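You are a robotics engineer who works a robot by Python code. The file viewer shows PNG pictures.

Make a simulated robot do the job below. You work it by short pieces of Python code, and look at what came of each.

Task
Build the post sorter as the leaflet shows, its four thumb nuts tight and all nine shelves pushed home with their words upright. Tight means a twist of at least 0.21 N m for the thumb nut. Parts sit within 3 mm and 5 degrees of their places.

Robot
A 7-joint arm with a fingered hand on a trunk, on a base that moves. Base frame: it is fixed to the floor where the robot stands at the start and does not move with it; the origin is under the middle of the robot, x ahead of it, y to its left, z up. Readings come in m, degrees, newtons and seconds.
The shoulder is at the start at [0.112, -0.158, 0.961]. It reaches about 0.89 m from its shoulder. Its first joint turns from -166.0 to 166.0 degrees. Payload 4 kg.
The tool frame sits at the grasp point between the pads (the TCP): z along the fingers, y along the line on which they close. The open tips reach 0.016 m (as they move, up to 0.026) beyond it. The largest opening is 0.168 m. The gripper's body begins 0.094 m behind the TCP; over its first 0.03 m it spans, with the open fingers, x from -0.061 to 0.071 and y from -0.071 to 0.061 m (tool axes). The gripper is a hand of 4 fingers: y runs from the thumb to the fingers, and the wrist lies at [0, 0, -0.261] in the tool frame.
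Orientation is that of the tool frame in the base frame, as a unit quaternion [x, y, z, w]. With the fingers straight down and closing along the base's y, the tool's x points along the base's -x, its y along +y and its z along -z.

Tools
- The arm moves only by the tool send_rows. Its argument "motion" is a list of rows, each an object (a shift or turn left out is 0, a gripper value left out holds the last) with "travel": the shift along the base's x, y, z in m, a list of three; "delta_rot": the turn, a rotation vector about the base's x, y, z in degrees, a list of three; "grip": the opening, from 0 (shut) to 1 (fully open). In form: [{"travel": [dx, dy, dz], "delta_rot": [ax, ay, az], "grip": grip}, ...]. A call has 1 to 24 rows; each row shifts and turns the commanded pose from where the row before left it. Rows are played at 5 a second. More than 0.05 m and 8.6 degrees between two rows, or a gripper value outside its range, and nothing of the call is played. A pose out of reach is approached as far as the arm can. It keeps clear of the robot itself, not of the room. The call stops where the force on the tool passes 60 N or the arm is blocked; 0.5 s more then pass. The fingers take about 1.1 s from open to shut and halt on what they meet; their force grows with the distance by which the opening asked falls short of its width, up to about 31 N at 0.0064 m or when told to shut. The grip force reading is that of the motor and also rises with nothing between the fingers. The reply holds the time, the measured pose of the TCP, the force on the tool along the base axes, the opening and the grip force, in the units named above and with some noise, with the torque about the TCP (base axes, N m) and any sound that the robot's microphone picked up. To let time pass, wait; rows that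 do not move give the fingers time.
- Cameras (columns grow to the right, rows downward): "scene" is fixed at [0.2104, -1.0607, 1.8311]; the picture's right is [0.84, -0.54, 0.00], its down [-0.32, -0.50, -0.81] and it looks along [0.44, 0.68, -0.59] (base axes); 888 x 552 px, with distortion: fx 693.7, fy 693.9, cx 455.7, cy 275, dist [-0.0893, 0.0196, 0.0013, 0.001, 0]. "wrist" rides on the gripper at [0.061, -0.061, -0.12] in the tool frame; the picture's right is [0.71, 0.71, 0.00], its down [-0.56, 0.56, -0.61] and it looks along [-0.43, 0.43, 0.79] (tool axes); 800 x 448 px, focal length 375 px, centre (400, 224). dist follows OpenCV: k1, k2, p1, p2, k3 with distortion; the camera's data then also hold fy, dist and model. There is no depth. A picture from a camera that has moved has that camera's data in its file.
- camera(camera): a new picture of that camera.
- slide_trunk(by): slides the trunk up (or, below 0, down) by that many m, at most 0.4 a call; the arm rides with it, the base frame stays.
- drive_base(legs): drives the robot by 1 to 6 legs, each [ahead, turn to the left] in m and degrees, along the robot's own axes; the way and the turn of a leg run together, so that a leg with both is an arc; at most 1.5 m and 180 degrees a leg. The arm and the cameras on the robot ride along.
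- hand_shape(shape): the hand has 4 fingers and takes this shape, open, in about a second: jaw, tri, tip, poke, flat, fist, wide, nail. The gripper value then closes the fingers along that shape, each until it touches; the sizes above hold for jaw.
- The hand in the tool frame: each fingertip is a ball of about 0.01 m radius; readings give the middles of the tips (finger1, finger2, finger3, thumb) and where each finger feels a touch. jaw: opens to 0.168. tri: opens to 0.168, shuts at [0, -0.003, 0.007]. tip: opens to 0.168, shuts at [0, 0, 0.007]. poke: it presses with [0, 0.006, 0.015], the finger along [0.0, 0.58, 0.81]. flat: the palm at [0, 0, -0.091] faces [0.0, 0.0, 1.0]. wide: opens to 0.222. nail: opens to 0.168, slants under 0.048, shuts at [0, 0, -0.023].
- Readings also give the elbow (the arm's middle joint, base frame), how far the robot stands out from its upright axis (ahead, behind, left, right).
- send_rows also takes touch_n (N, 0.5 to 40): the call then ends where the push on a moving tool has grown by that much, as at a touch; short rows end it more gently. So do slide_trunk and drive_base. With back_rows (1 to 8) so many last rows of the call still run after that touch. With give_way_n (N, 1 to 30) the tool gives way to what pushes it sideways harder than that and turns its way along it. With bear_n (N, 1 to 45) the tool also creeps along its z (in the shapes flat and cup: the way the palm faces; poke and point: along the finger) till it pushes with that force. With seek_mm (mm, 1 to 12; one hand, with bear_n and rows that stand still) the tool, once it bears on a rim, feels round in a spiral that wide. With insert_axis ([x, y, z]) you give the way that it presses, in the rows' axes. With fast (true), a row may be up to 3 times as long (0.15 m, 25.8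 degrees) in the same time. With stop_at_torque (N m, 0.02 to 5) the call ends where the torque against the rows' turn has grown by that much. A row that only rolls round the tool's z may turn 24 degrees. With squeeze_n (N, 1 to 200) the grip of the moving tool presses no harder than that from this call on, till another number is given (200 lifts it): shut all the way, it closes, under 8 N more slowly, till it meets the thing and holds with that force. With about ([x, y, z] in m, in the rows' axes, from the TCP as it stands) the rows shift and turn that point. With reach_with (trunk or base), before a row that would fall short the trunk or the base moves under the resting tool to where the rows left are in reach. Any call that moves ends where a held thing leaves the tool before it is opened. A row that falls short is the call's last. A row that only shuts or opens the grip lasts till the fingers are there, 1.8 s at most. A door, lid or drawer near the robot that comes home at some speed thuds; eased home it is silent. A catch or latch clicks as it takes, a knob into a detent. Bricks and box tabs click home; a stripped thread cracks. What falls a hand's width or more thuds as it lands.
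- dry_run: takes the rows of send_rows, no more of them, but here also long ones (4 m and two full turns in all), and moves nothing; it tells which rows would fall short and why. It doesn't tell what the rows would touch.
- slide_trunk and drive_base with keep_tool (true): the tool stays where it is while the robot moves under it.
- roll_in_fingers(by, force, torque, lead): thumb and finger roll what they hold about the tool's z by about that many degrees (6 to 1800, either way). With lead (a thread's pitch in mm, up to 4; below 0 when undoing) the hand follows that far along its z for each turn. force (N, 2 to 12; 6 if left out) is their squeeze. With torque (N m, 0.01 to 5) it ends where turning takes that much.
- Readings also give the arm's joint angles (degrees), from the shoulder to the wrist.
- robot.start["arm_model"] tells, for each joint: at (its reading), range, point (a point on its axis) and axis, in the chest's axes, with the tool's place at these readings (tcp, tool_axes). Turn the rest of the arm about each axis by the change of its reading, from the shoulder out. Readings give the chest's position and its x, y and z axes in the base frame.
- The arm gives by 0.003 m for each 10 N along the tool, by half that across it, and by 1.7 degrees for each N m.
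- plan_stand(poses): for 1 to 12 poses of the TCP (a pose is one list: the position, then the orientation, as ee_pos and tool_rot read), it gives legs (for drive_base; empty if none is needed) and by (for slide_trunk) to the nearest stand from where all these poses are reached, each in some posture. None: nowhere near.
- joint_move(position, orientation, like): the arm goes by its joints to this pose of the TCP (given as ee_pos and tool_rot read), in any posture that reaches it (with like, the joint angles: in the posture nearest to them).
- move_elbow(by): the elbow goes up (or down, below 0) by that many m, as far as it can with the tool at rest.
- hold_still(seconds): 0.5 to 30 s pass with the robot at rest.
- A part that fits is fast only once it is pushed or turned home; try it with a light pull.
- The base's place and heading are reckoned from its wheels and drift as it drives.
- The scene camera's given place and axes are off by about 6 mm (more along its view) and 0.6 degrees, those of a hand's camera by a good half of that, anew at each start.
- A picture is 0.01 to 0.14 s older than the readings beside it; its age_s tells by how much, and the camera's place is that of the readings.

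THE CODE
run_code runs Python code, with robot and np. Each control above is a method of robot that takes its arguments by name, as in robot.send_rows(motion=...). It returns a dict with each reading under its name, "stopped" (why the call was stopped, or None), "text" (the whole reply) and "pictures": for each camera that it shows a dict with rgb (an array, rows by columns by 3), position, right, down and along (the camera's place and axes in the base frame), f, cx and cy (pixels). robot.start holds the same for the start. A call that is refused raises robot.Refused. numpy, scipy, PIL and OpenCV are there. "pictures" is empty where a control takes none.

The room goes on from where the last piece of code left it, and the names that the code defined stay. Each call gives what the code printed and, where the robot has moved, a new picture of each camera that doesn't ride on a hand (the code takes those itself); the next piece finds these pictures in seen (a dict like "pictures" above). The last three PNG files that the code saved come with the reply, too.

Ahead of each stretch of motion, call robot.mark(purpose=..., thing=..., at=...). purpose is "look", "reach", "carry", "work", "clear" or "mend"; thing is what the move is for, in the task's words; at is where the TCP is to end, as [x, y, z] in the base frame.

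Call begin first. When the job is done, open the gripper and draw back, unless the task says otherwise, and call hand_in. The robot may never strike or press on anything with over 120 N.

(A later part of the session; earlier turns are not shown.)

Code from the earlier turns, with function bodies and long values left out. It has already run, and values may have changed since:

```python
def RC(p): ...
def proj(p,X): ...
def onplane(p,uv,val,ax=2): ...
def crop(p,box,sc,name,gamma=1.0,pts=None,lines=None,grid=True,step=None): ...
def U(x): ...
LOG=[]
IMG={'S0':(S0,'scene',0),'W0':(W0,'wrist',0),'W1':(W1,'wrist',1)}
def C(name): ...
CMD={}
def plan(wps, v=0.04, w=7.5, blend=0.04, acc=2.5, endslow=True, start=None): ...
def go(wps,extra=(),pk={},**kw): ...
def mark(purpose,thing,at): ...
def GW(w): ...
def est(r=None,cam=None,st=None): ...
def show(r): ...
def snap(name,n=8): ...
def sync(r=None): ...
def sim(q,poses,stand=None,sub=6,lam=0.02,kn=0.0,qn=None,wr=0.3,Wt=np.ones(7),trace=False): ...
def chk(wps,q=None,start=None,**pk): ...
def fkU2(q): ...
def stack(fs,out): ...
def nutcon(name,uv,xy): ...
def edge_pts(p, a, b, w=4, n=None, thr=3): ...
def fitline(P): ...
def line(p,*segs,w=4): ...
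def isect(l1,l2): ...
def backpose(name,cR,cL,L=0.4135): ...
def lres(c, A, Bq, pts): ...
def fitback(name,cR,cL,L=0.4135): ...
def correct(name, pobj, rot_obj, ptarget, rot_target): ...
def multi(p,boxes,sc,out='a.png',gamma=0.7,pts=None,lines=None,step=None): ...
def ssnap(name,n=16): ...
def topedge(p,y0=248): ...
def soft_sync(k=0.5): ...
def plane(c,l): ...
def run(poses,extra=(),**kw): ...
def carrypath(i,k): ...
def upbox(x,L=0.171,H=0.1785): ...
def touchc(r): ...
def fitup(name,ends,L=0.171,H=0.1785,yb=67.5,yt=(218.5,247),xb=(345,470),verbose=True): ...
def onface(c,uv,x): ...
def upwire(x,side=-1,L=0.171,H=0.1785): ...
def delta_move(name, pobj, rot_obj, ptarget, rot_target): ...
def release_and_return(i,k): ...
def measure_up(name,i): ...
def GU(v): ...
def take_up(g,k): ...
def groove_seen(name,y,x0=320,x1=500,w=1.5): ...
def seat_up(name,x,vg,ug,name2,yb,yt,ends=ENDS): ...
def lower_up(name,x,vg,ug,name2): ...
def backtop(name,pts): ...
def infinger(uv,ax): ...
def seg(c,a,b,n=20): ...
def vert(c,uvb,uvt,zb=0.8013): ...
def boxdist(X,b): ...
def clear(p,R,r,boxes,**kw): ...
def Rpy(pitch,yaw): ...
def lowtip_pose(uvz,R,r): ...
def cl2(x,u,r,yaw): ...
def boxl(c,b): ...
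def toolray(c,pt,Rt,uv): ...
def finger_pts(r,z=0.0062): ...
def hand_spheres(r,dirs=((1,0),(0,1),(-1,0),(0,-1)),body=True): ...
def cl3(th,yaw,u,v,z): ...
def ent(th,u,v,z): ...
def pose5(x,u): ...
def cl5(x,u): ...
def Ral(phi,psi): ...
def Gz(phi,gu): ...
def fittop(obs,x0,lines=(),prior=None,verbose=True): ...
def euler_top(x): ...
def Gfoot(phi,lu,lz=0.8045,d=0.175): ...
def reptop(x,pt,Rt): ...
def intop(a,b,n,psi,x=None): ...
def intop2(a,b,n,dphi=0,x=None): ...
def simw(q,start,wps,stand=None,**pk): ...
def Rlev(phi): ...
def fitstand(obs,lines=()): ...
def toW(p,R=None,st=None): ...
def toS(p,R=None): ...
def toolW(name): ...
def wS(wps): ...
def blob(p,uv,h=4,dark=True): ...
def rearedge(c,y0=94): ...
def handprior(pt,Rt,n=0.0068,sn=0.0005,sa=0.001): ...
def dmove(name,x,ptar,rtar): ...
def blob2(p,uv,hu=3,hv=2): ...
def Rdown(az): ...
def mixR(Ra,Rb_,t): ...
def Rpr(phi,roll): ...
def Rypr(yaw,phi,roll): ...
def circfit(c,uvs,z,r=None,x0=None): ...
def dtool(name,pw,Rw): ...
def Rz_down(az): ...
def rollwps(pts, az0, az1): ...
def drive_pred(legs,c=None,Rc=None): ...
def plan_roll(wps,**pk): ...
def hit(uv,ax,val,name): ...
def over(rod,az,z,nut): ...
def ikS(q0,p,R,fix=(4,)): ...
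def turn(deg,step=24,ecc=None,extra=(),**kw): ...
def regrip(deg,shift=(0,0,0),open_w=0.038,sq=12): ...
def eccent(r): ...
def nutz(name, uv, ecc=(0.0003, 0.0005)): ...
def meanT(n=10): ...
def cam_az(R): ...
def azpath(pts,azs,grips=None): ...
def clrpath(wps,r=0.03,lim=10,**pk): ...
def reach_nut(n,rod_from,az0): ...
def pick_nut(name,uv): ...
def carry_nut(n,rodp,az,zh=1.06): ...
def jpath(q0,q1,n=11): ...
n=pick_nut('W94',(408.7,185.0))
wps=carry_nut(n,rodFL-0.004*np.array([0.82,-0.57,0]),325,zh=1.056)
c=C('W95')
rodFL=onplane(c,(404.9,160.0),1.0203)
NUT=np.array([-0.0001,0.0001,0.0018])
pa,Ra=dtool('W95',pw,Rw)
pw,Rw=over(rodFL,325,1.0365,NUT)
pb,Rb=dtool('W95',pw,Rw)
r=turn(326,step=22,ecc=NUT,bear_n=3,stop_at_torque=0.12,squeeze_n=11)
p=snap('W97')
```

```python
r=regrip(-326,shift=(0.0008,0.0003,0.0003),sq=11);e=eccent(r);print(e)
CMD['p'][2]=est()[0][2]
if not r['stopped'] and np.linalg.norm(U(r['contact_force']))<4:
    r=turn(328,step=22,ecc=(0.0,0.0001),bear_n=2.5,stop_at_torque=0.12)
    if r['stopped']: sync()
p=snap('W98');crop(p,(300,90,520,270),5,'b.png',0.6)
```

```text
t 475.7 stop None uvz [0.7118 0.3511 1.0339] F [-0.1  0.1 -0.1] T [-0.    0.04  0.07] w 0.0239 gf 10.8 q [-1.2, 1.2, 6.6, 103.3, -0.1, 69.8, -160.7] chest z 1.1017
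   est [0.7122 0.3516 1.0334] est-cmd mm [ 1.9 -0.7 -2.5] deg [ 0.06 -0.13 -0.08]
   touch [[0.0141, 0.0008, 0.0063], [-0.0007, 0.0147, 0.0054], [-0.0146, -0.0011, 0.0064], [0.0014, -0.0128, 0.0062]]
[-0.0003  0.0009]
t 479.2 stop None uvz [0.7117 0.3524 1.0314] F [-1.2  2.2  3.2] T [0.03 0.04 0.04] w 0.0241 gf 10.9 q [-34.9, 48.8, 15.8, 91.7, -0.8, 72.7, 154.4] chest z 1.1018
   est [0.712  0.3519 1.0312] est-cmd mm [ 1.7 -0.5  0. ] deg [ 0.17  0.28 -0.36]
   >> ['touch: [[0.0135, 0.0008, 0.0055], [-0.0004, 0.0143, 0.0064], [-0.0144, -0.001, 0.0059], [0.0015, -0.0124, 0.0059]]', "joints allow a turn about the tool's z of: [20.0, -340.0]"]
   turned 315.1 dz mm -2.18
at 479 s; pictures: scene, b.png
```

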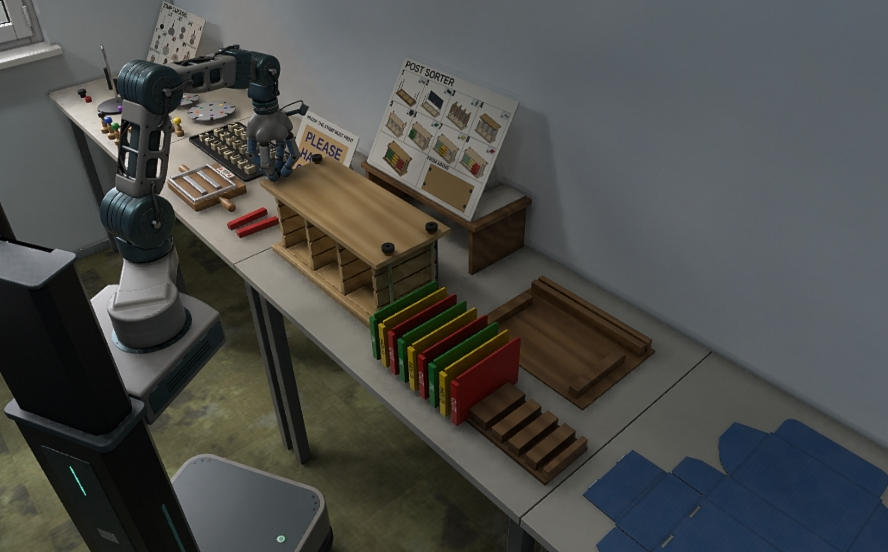

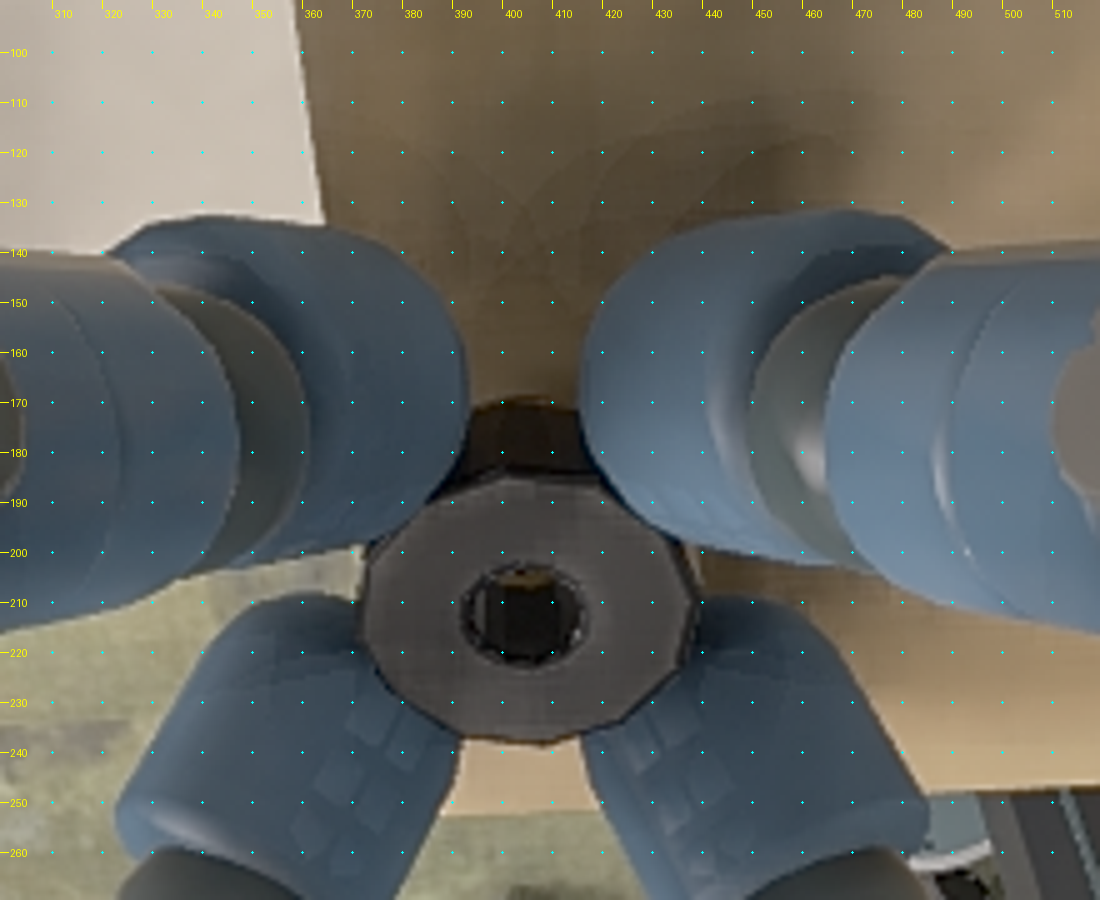

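```python
for k in range(2):
    r=regrip(-328,shift=(0,0,0.002),sq=11);e=eccent(r);print(e)
    CMD['p'][2]=est()[0][2]
    if r['stopped'] or np.linalg.norm(U(r['contact_force']))>4: break
    r=turn(328,step=22,ecc=(0.0,0.0001),bear_n=2.5,stop_at_torque=0.12)
    if r['stopped']: sync();break
p=snap('W99');crop(p,(300,90,520,270),5,'b.png',0.6)
```

```text
t 485.0 stop None uvz [0.7116 0.3519 1.0333] F [-2.2  1.3  0. ] T [0.01 0.09 0.04] w 0.025 gf 10.2 q [4.1, -6.7, 7.0, 102.8, 0.1, 70.3, -158.4] chest z 1.1015
   est [0.7118 0.3517 1.0337] est-cmd mm [ 1.5 -0.7  0.6] deg [-0.11  0.15  0.02]
   touch [[0.0129, 0.0011, 0.0068], [-0.0012, 0.0142, 0.0071], [-0.0137, -0.0007, 0.007], [0.0009, -0.0132, 0.0049]]
[-0.0004  0.0005]
t 488.4 stop None uvz [0.7121 0.3522 1.0327] F [-2.2  2.5  1.4] T [ 0.02  0.02 -0.01] w 0.0249 gf 11.0 q [-32.7, 45.5, 14.6, 93.2, 0.4, 72.2, 154.1] chest z 1.1015
   est [0.7123 0.3518 1.0327] est-cmd mm [ 2.  -0.6  0. ] deg [-0.14  0.09 -0.16]
   >> ['touch: [[0.0137, 0.0012, 0.0057], [-0.0004, 0.0133, 0.0063], [-0.0144, -0.0004, 0.0081], [0.0007, -0.0138, 0.0048]]', "joints allow a turn about the tool's z of: [20.0, -350.0]"]
   turned 312.5 dz mm -1.04
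t 494.2 stop None uvz [0.7122 0.3526 1.0327] F [-0.6  1.  -0.8] T [0.03 0.01 0.02] w 0.0229 gf 7.5 q [8.8, -13.5, 7.4, 102.4, -0.3, 70.0, -156.0] chest z 1.1013
   est [0.7122 0.3525 1.0326] est-cmd mm [ 1.9  0.1 -2.1] deg [ 0.23 -0.06  0.14]
   touch [[0.0138, 0.001, 0.0057], [-0.0014, 0.0151, 0.0062], [-0.0143, -0.001, 0.0073], [0.0007, -0.0111, 0.0068]]
[-0.0003  0.002 ]
t 497.7 stop None uvz [0.7119 0.3538 1.0307] F [-1.   1.3  0.7] T [0.   0.03 0.02] w 0.0235 gf 11.6 q [-30.2, 42.2, 13.6, 94.7, -0.1, 71.7, 155.5] chest z 1.1013
   est [0.7121 0.3533 1.0308] est-cmd mm [1.8 0.9 0. ] deg [-0.11  0.14 -0.3 ]
   >> ['touch: [[0.0136, 0.0011, 0.0064], [-0.001, 0.0151, 0.0058], [-0.0144, -0.0015, 0.0062], [0.0007, -0.0132, 0.0062]]', "joints allow a turn about the tool's z of: [20.0, -350.0]"]
   turned 311.5 dz mm -1.76
at 498 s; pictures: scene, b.png
```

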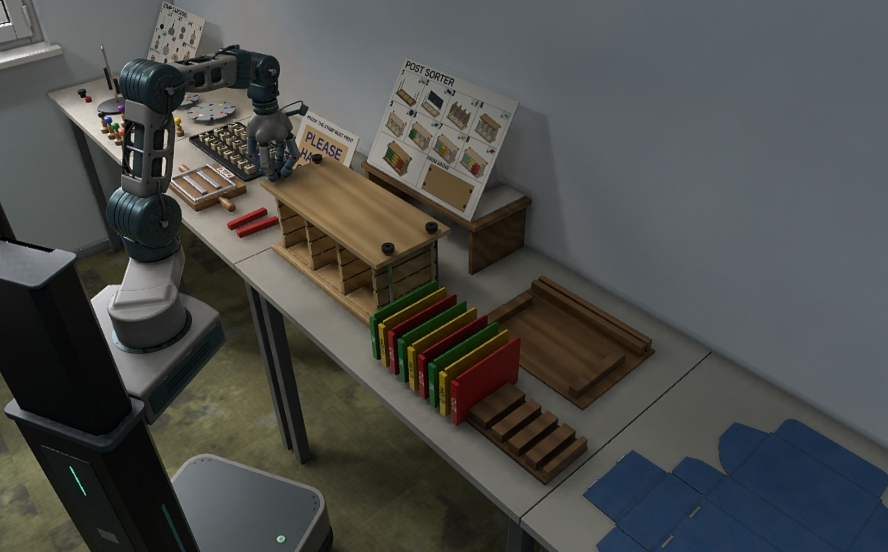

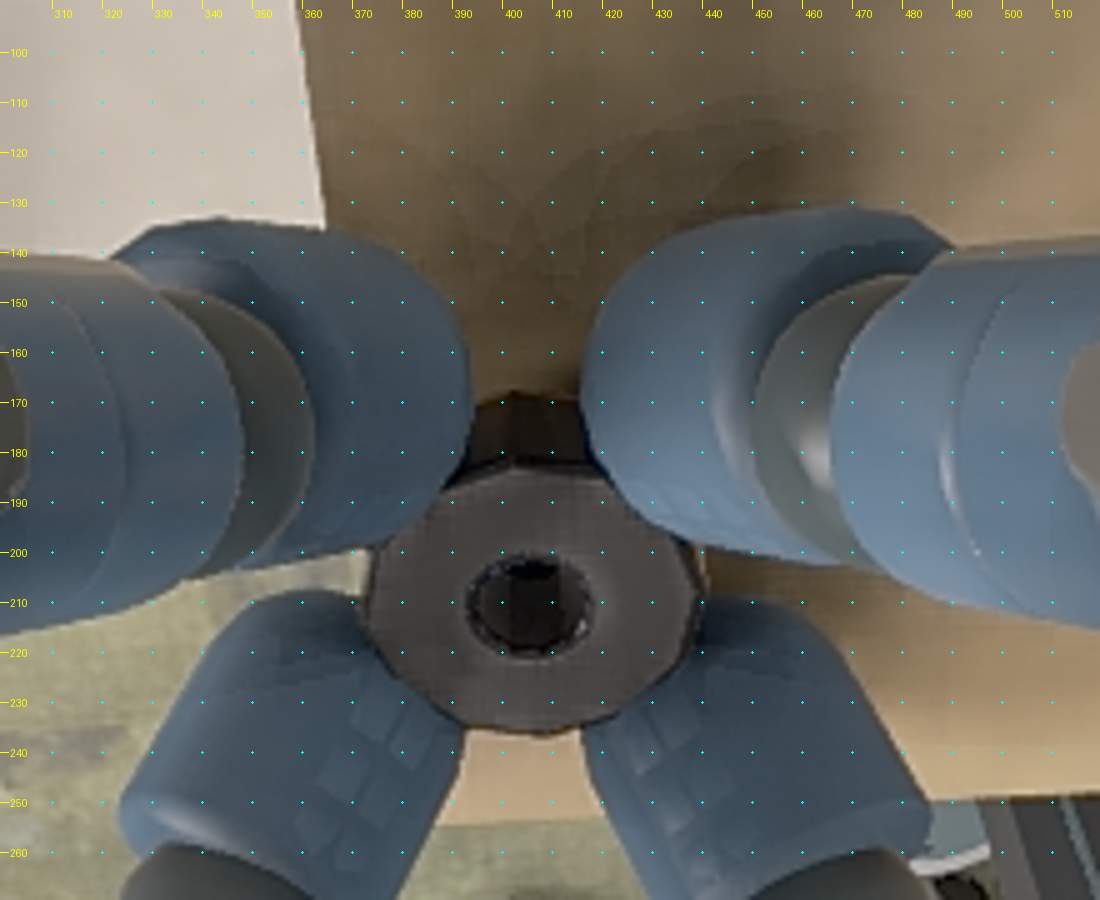

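```python
r=regrip(-328,shift=(0,0,0.0012),sq=15);e=eccent(r);print(e)
CMD['p'][2]=est()[0][2]
r=turn(328,step=15,ecc=(0.0,0.0003),bear_n=2.5,stop_at_torque=0.12)
if r['stopped']: sync()
p=snap('W100');crop(p,(300,90,520,270),5,'b.png',0.6)
```

```text
t 503.2 stop None uvz [0.7131 0.3525 1.0298] F [-0.8  1.2  0.5] T [0.02 0.04 0.04] w 0.023 gf 10.4 q [12.0, -18.1, 8.2, 101.7, -0.3, 70.2, -154.5] chest z 1.1015
   est [0.7125 0.3522 1.0305] est-cmd mm [ 2.2 -0.2 -1.5] deg [-0.02  0.23  0.01]
   touch [[0.013, 0.0012, 0.0062], [-0.0007, 0.0153, 0.0067], [-0.0133, -0.0008, 0.0073], [0.0009, -0.0132, 0.0059]]
[-0.0001  0.001 ]
t 506.5 stop stopped in row 14: the torque grew by the amount asked; the commanded pose is now the measured one uvz [0.7102 0.3516 1.03  ] F [-1.6 -0.2  0. ] T [ 0.01 -0.02 -0.15] w 0.0249 gf 15.3 q [-11.8, 16.4, 7.5, 102.9, 0.3, 69.4, 17.7] chest z 1.1015
   est [0.7104 0.3519 1.0297] est-cmd mm [ 0.6 -0.4  0. ] deg [ -0.01  -0.12 -11.24]
   >> ['touch: [[0.0139, -0.0004, 0.0055], [0.0, 0.0141, 0.0069], [-0.0142, -0.0005, 0.0059], [0.0003, -0.0128, 0.005]]', "joints allow a turn about the tool's z of: [160.0, -200.0]", 'stopped in row 14: the torque grew by the amount asked; the commanded pose is now the measured one']
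   turned 172.2 dz mm -0.86
at 506 s; pictures: scene, b.png
```

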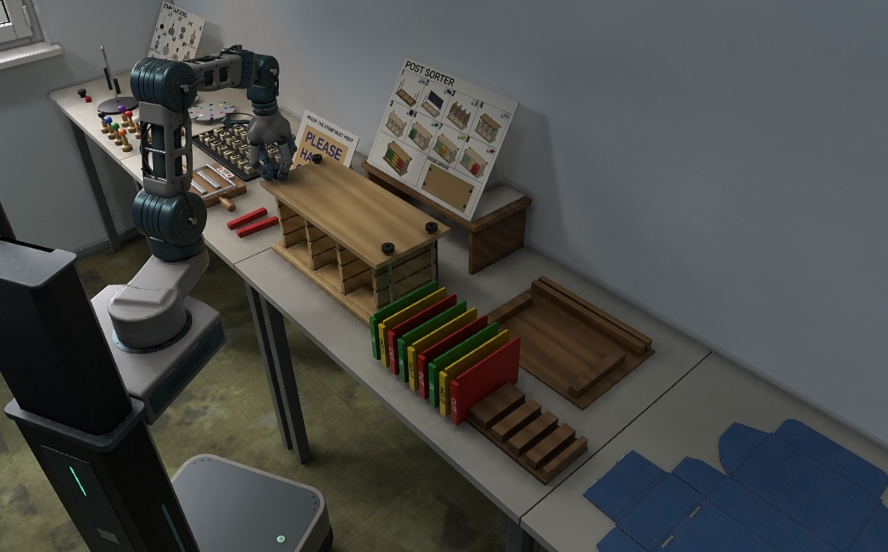

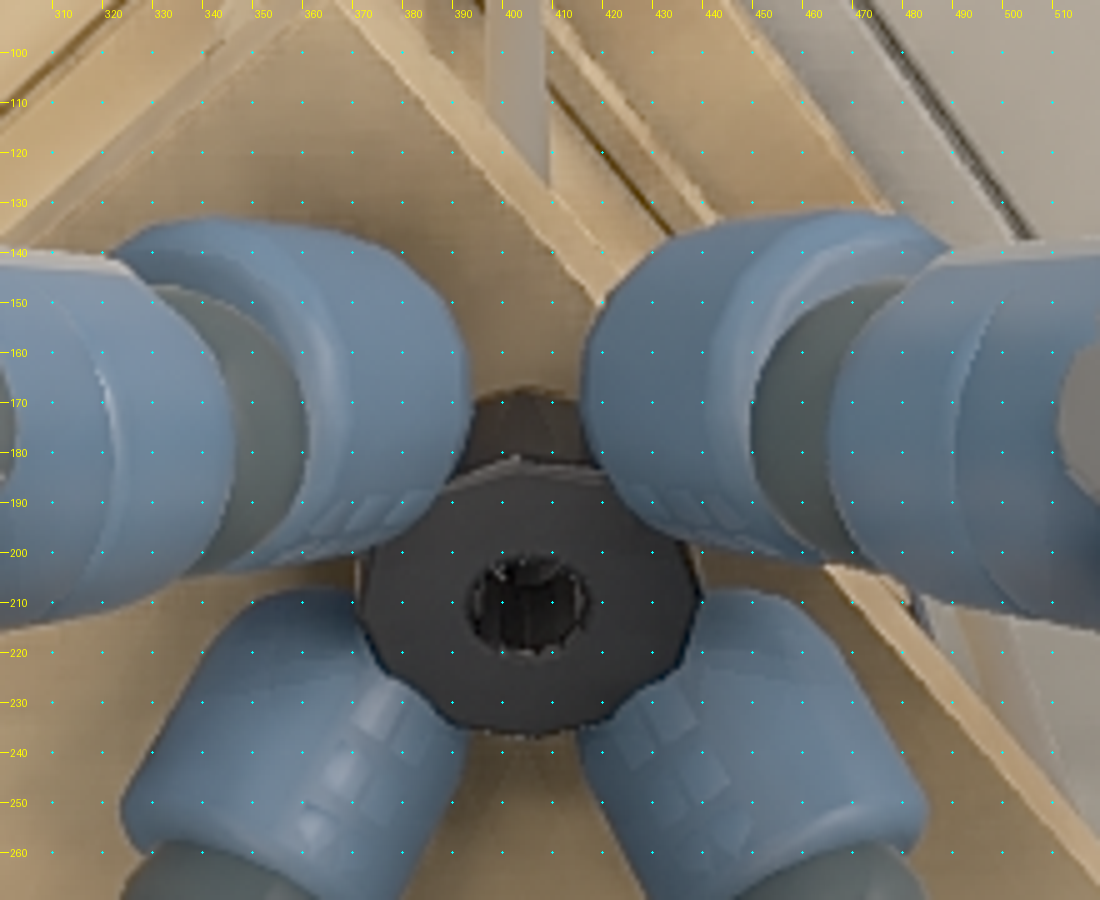

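```python
r=turn(12.5,step=2.5,extra=[{},{}],stop_at_torque=0.52,squeeze_n=18)
if r['stopped']: sync()
p=snap('W101');c=C('W101');crop(p,(0,0,800,448),1.5,'a.png',0.7)
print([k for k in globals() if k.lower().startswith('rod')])
```

```text
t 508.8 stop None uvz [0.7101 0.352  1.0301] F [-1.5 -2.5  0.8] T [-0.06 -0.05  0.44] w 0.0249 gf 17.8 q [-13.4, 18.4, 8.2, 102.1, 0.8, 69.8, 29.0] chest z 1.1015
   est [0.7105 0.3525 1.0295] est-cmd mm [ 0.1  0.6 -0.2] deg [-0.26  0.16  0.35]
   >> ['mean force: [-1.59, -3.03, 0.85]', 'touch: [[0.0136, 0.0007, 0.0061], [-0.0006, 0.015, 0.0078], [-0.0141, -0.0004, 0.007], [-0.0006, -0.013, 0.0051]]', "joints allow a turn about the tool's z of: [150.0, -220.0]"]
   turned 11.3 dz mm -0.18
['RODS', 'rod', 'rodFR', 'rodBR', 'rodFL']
at 509 s; pictures: scene, a.png
```

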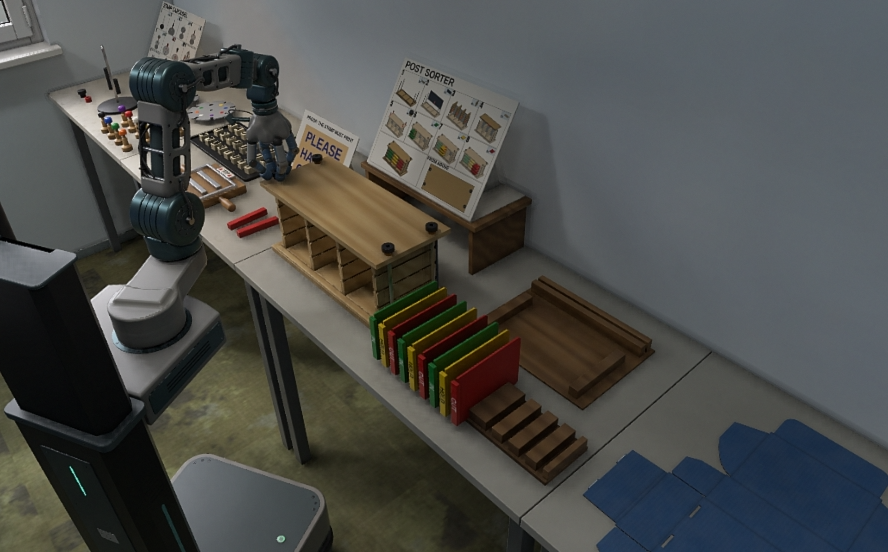

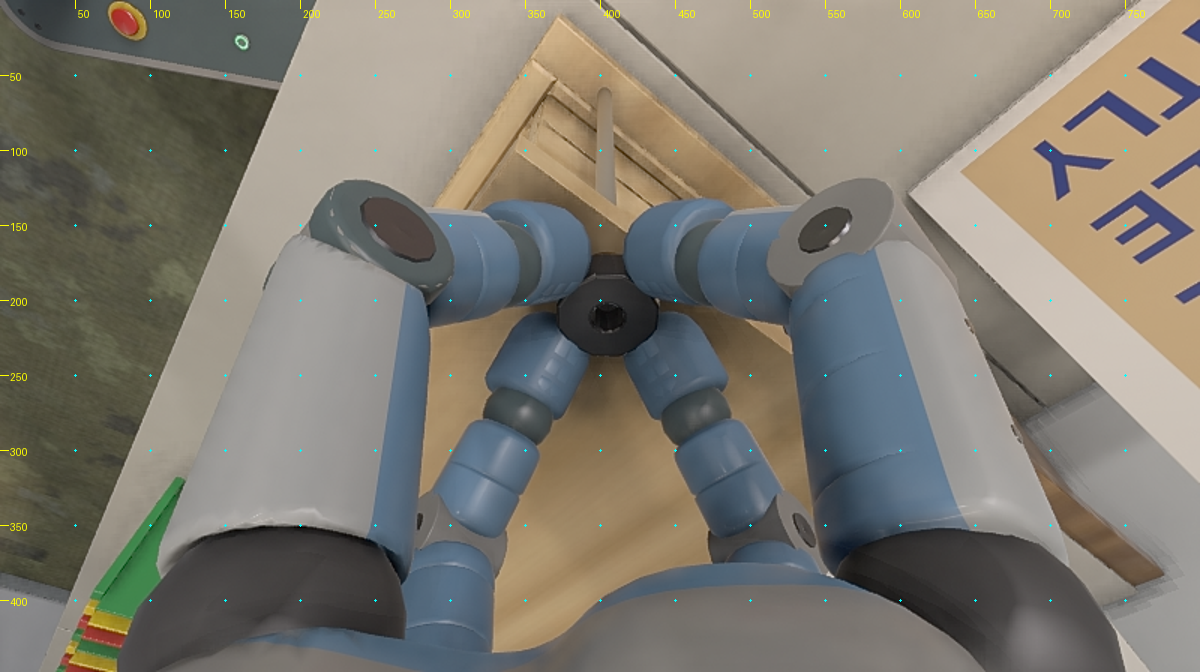

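```python
for L in LOG:
    u=U(L['ee_pos'])
    if u[0]>0.81 and u[1]>0.3 and u[2]<1.033: print(L['clock'],u.round(4),L['joint angles'],U(L['torque']).round(2))
print(CMD['p'],est()[0])
```

```text
285.6 [0.83   0.3512 1.0317] [-15.9, 28.0, 34.8, 63.5, -0.5, 81.5, 156.3] [ 0.04 -0.08  0.01]
291.3 [0.8311 0.352  1.031 ] [21.0, -21.9, 33.5, 65.8, 0.0, 80.6, -161.2] [-0.01 -0.01  0.01]
294.8 [0.8304 0.352  1.0297] [-14.9, 27.1, 34.3, 64.8, -2.0, 80.5, 157.9] [-0.01 -0.08  0.01]
300.2 [0.829  0.351  1.0301] [22.3, -23.7, 33.7, 65.7, 0.3, 80.7, -161.1] [0.   0.01 0.05]
303.8 [0.8294 0.3498 1.0268] [-14.6, 26.4, 33.9, 65.9, -0.3, 79.8, 156.9] [-0.04 -0.05  0.02]
309.2 [0.8292 0.3512 1.0313] [22.1, -23.4, 33.9, 65.5, -0.4, 80.7, -160.5] [ 0.    0.   -0.01]
314.2 [0.8295 0.351  1.0283] [-13.0, 24.1, 33.5, 66.6, 0.3, 79.7, 140.2] [-0.04 -0.    0.  ]
316.2 [0.8297 0.3513 1.0283] [-13.9, 25.0, 33.9, 65.9, 1.1, 79.9, 149.0] [-0.04 -0.01  0.29]
317.2 [0.8314 0.3523 1.0288] [-13.9, 25.1, 34.0, 65.8, 0.9, 79.9, 149.7] [0.01 0.01 0.01]
[0.7104 0.3519 1.0297] [0.7105 0.3525 1.0295]
at 509 s; pictures: none, as the robot has not moved
```

```python
pBL=np.array([0.8303,0.3514,1.0297])
wps=[(np.r_[CMD['p'][:2],1.052],None),(np.r_[pBL[:2],1.050],None),(pBL,None)]
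pk=dict(v=0.022,acc=1.6,blend=0.006)
q=chk(wps,**pk)
for p_,R_,g_ in plan(wps,**pk): print(p_.round(4))
mark('clear','thumb nut',wps[0][0])
r=robot.send_rows(motion=[{'grip':GW(0.046)}]);show(r);CMD['g']=GW(0.046);print(r['fingertips'])
```

```text
rows 9 end [-5. 14. 32. 68.  0. 80. 26.] err 0.0 
  min [-13.  13.   7.  66.   0.  71.  26.] max [ -5.  19.  32. 101.   1.  82.  30.]
[0.7104 0.3519 1.0398]
[0.7185 0.3519 1.0519]
[0.7388 0.3518 1.0515]
[0.7592 0.3517 1.0512]
[0.7795 0.3516 1.0508]
[0.7998 0.3515 1.0505]
[0.8201 0.3514 1.0502]
[0.8303 0.3514 1.0399]
[0.8303 0.3514 1.0297]
t 510.0 stop None uvz [0.7115 0.3536 1.0295] F [0.5 0.2 0.8] T [-0.01 -0.03 -0.01] w 0.0463 gf 0.0 q [-13.4, 18.6, 8.3, 101.9, 0.5, 69.9, 29.8] chest z 1.1015
[[0.0324, 0.0006, 0.0071], [-0.0003, 0.0334, 0.0069], [-0.0326, -0.0003, 0.0079], [-0.0004, -0.0327, 0.0071]]
at 510 s; pictures: scene
```

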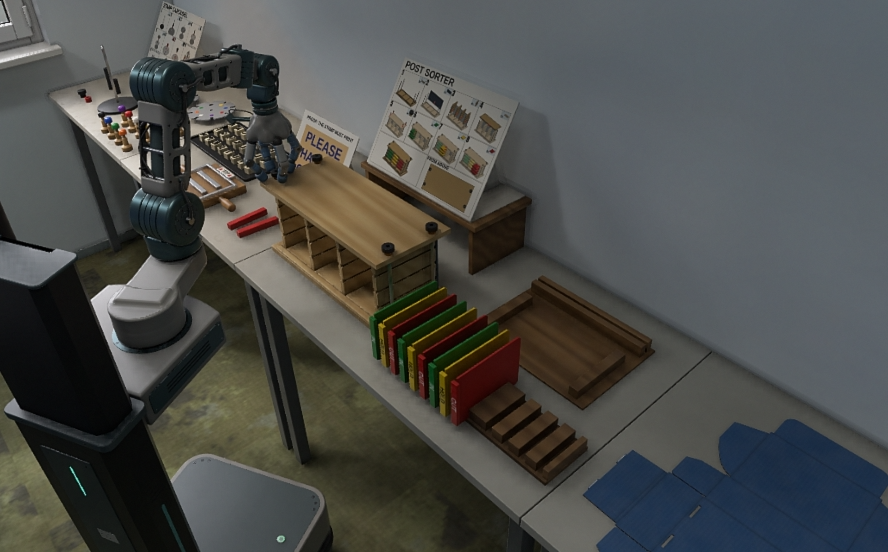

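```python
mark('reach','thumb nut',pBL)
r=go(wps,pk=pk)
p=snap('W102');crop(p,(300,90,520,270),5,'b.png',0.6)
```

```text
t 512.2 stop None uvz [0.8325 0.3512 1.0284] F [ 0.5 -0.7  0.4] T [-0.   -0.02  0.  ] w 0.046 gf 0.0 q [-4.8, 13.3, 32.3, 67.7, -0.2, 80.0, 27.0] chest z 1.1015
   est [0.832  0.3513 1.0284] est-cmd mm [ 1.7 -0.1 -1.3] deg [ 0.03  0.2  -0.33]
   >> ["joints allow a turn about the tool's z of: [200.0, -260.0]"]
at 512 s; pictures: scene, b.png
```

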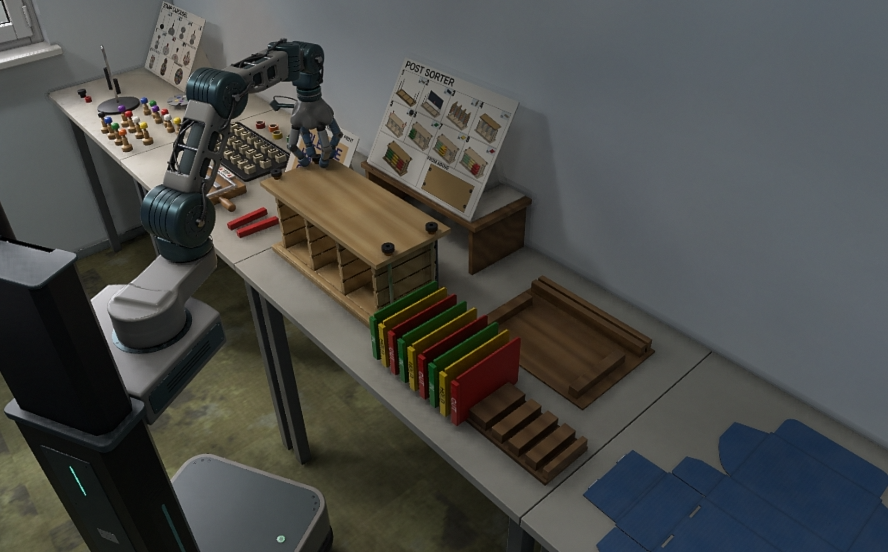

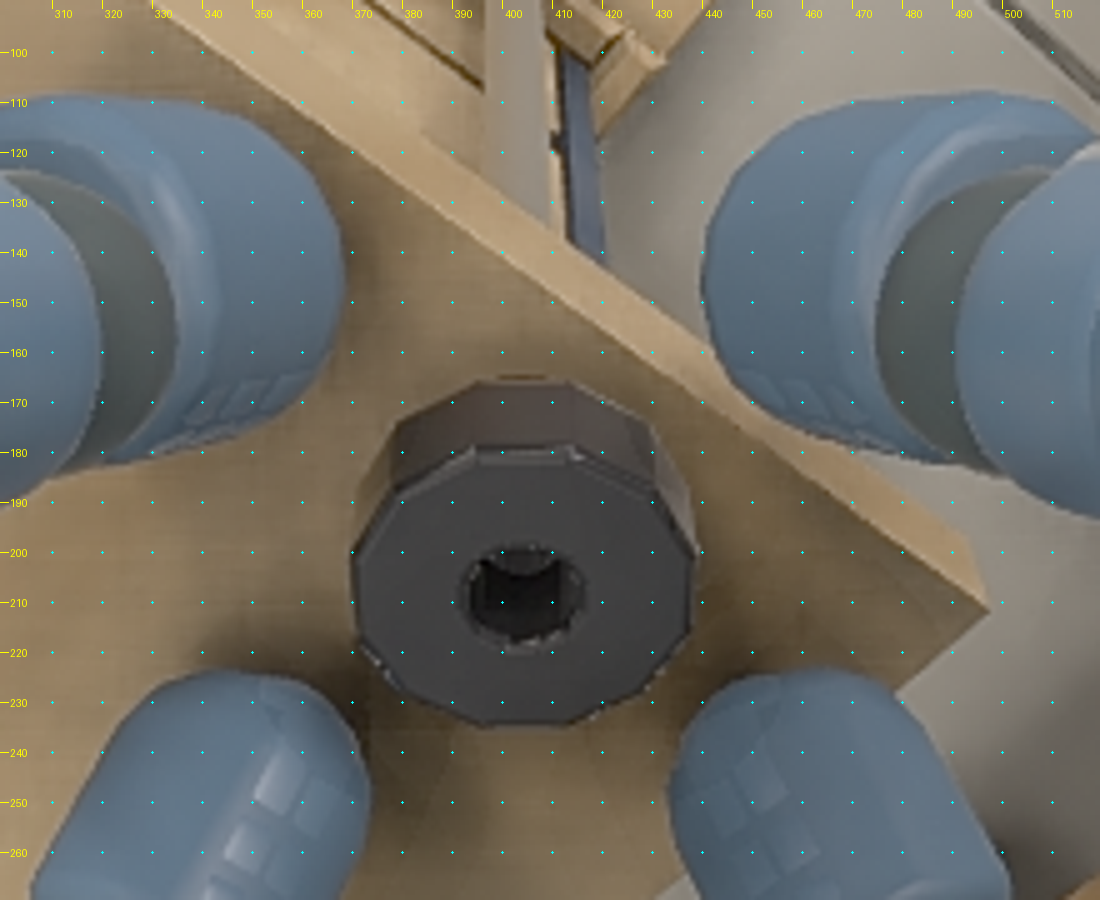

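```python
mark('work','thumb nut',CMD['p'])
r=robot.send_rows(motion=[{'grip':0.0}],squeeze_n=18);show(r);CMD['g']=0.0;print(r['touch'])
r=turn(10,step=2.5,extra=[{},{}],stop_at_torque=0.4,squeeze_n=18)
if r['stopped']: sync()
p=snap('W103');crop(p,(300,90,520,270),5,'b.png',0.6)
```

```text
t 513.6 stop None uvz [0.832  0.3516 1.0285] F [-0.8  0.2 -0.4] T [-0.01  0.02  0.02] w 0.0227 gf 12.9 q [-4.9, 13.4, 32.2, 67.9, -0.2, 79.9, 27.0] chest z 1.1015
[[0.0149, 0.0, 0.0067], [0.0013, 0.0135, 0.0057], [-0.0129, -0.0001, 0.0059], [0.0011, -0.0132, 0.007]]
t 515.0 stop None uvz [0.8303 0.3521 1.0283] F [-2.   0.3  0. ] T [0.01 0.06 0.2 ] w 0.0228 gf 18.1 q [-5.9, 14.9, 32.6, 67.3, -0.9, 80.2, 37.0] chest z 1.1015
   est [0.8309 0.3519 1.0281] est-cmd mm [ 0.6  0.5 -1.6] deg [ 0.16  0.33 -0.02]
   >> ['mean force: [-2.4, 0.52, -0.08]', 'touch: [[0.0141, -0.0006, 0.0068], [0.001, 0.0137, 0.0059], [-0.0144, 0.0014, 0.0059], [-0.001, -0.0145, 0.0057]]', "joints allow a turn about the tool's z of: [190.0, -270.0]"]
   turned 10.0 dz mm -0.19
at 515 s; pictures: scene, b.png
```

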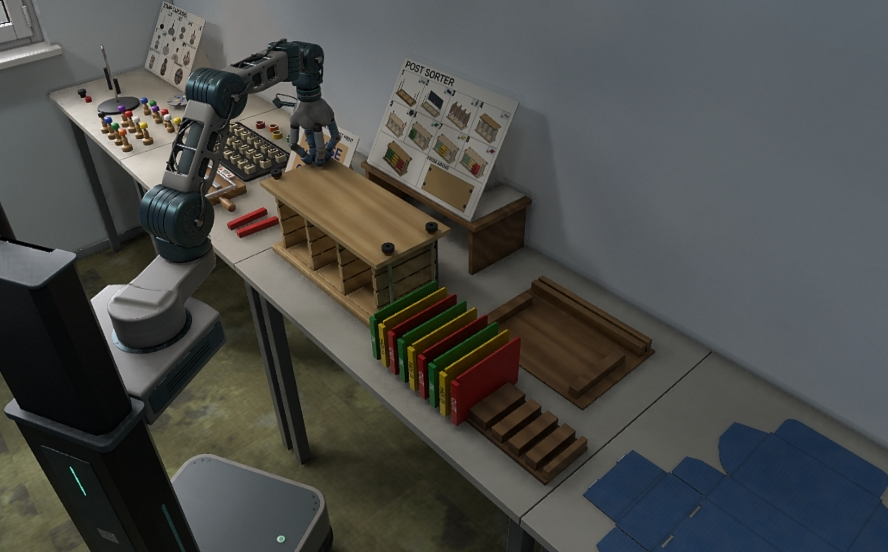

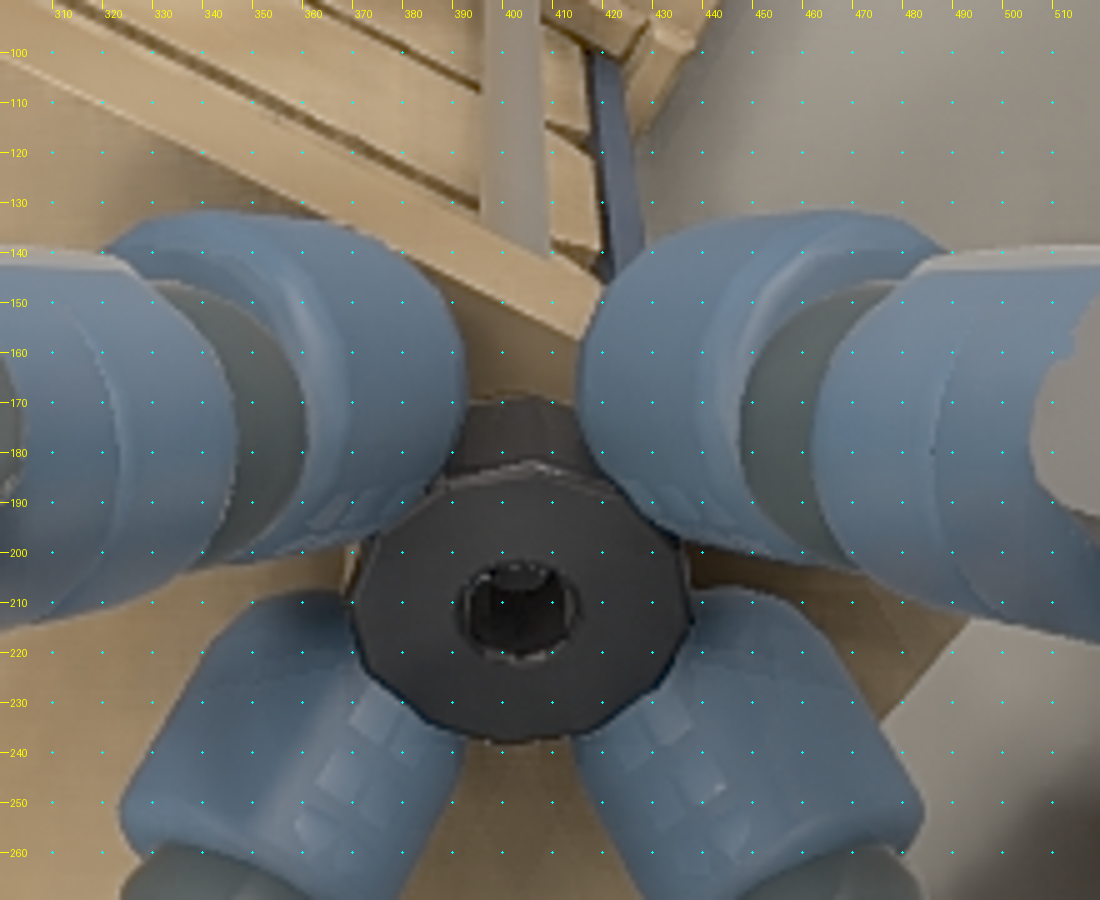

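```python
r=turn(8,step=2,extra=[{},{}],stop_at_torque=0.22,squeeze_n=18)
if r['stopped']: sync()
p=snap('W104');crop(p,(300,90,520,270),5,'b.png',0.6)
```

```text
t 517.5 stop None uvz [0.8302 0.3516 1.0283] F [-1.   3.8 -0.1] T [0.05 0.   0.4 ] w 0.0226 gf 18.3 q [-6.8, 16.0, 32.4, 67.5, -0.3, 79.9, 43.8] chest z 1.1015
   est [0.8309 0.3515 1.0285] est-cmd mm [ 0.6  0.1 -1.2] deg [0.12 0.01 0.36]
   >> ['mean force: [-1.47, 3.63, 0.02]', 'touch: [[0.0141, 0.0001, 0.0064], [-0.0005, 0.013, 0.0063], [-0.0132, 0.0001, 0.0055], [0.0, -0.0131, 0.0064]]', "joints allow a turn about the tool's z of: [190.0, -280.0]"]
   turned 6.8 dz mm 0.36
at 518 s; pictures: scene, b.png
```

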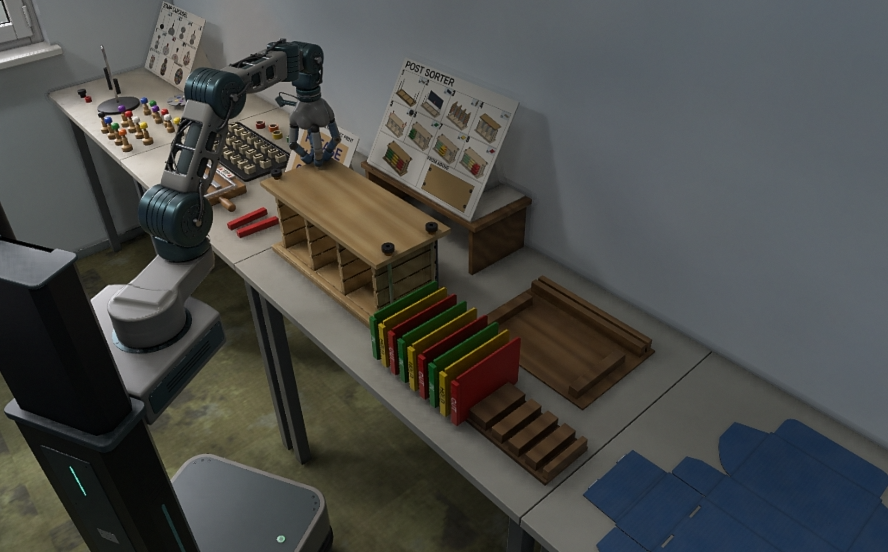

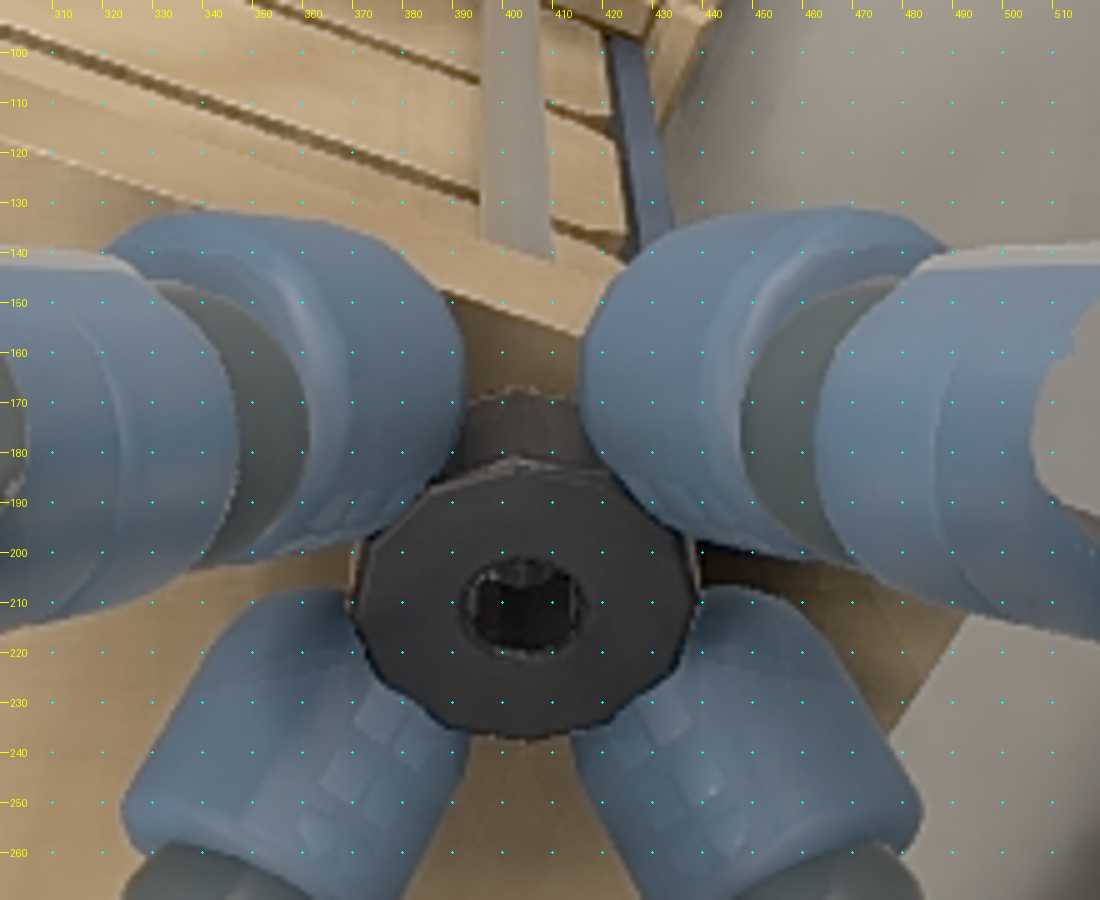

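```python
X=np.array([[0.615,-0.153,0.925],[0.615,-0.247,0.925],[0.615,-0.34,0.925],[0.615,-0.402,0.925]])
for k in IMG:
    if k[0]!='W': continue
    c=C(k);Y=(X-c['position'])@RC(c)
    if (Y[:,2]<0.05).any(): continue
    uv=proj(c,X);ok=(uv[:,0]>0)&(uv[:,0]<800)&(uv[:,1]>0)&(uv[:,1]<448)
    if ok.sum()>=2: print(k,c['position'].round(2),np.linalg.norm(Y,axis=1).round(2),uv.round(0).tolist())
```

```text
W0 [ 0.2  -0.28  1.25] [0.54 0.52 0.53 0.54] [[294.0, 316.0], [225.0, 289.0], [147.0, 257.0], [88.0, 233.0]]
W1 [ 0.66 -0.38  1.31] [0.45 0.41 0.38 0.38] [[587.0, 96.0], [537.0, 22.0], [474.0, -71.0], [422.0, -148.0]]
W2 [ 0.62 -0.38  1.3 ] [0.44 0.4  0.38 0.38] [[552.0, 123.0], [501.0, 55.0], [437.0, -29.0], [384.0, -98.0]]
W30 [0.75 0.16 1.12] [0.39 0.47 0.55 0.61] [[245.0, 355.0], [266.0, 406.0], [282.0, 443.0], [291.0, 463.0]]
W31 [0.77 0.15 1.11] [0.39 0.47 0.55 0.61] [[229.0, 363.0], [253.0, 413.0], [271.0, 450.0], [280.0, 469.0]]
W32 [0.77 0.16 1.1 ] [0.39 0.47 0.55 0.61] [[229.0, 370.0], [253.0, 419.0], [272.0, 455.0], [281.0, 474.0]]
W34 [0.76 0.02 1.12] [0.3  0.36 0.44 0.49] [[191.0, 245.0], [228.0, 328.0], [254.0, 384.0], [266.0, 414.0]]
W35 [0.77 0.02 1.11] [0.3  0.36 0.43 0.49] [[177.0, 251.0], [217.0, 334.0], [245.0, 391.0], [258.0, 420.0]]
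W36 [0.76 0.02 1.1 ] [0.29 0.36 0.43 0.48] [[170.0, 263.0], [212.0, 346.0], [241.0, 402.0], [256.0, 431.0]]
W56 [ 0.57 -0.15  1.29] [0.36 0.38 0.41 0.44] [[401.0, 201.0], [498.0, 203.0], [594.0, 206.0], [657.0, 207.0]]
W83 [ 0.7  -0.01  1.15] [0.28 0.34 0.41 0.46] [[248.0, 176.0], [258.0, 273.0], [265.0, 339.0], [268.0, 373.0]]
W84 [ 0.72 -0.01  1.15] [0.29 0.34 0.41 0.47] [[278.0, 207.0], [311.0, 294.0], [334.0, 354.0], [346.0, 386.0]]
W92 [ 0.84 -0.    1.15] [0.35 0.4  0.46 0.51] [[119.0, 219.0], [176.0, 302.0], [217.0, 360.0], [238.0, 391.0]]
W93 [ 0.86 -0.01  1.15] [0.36 0.41 0.47 0.51] [[172.0, 261.0], [237.0, 329.0], [284.0, 378.0], [309.0, 404.0]]
W101 [0.65 0.43 1.15] [0.62 0.71 0.8  0.86] [[66.0, 392.0], [51.0, 420.0], [39.0, 444.0], [31.0, 457.0]]
W103 [0.78 0.44 1.15] [0.65 0.74 0.83 0.88] [[35.0, 400.0], [38.0, 431.0], [40.0, 456.0], [41.0, 471.0]]
at 518 s; pictures: none, as the robot has not moved
```

```python
crop(IMG['W0'][0],(60,170,340,420),4.2,'a.png',0.7)
crop(IMG['W2'][0],(380,0,700,260),3.6,'b.png',0.7)
crop(IMG['W36'][0],(130,200,450,448),3.6,'c.png',0.7)
```

```text
at 518 s; pictures: a.png, b.png, c.png
```

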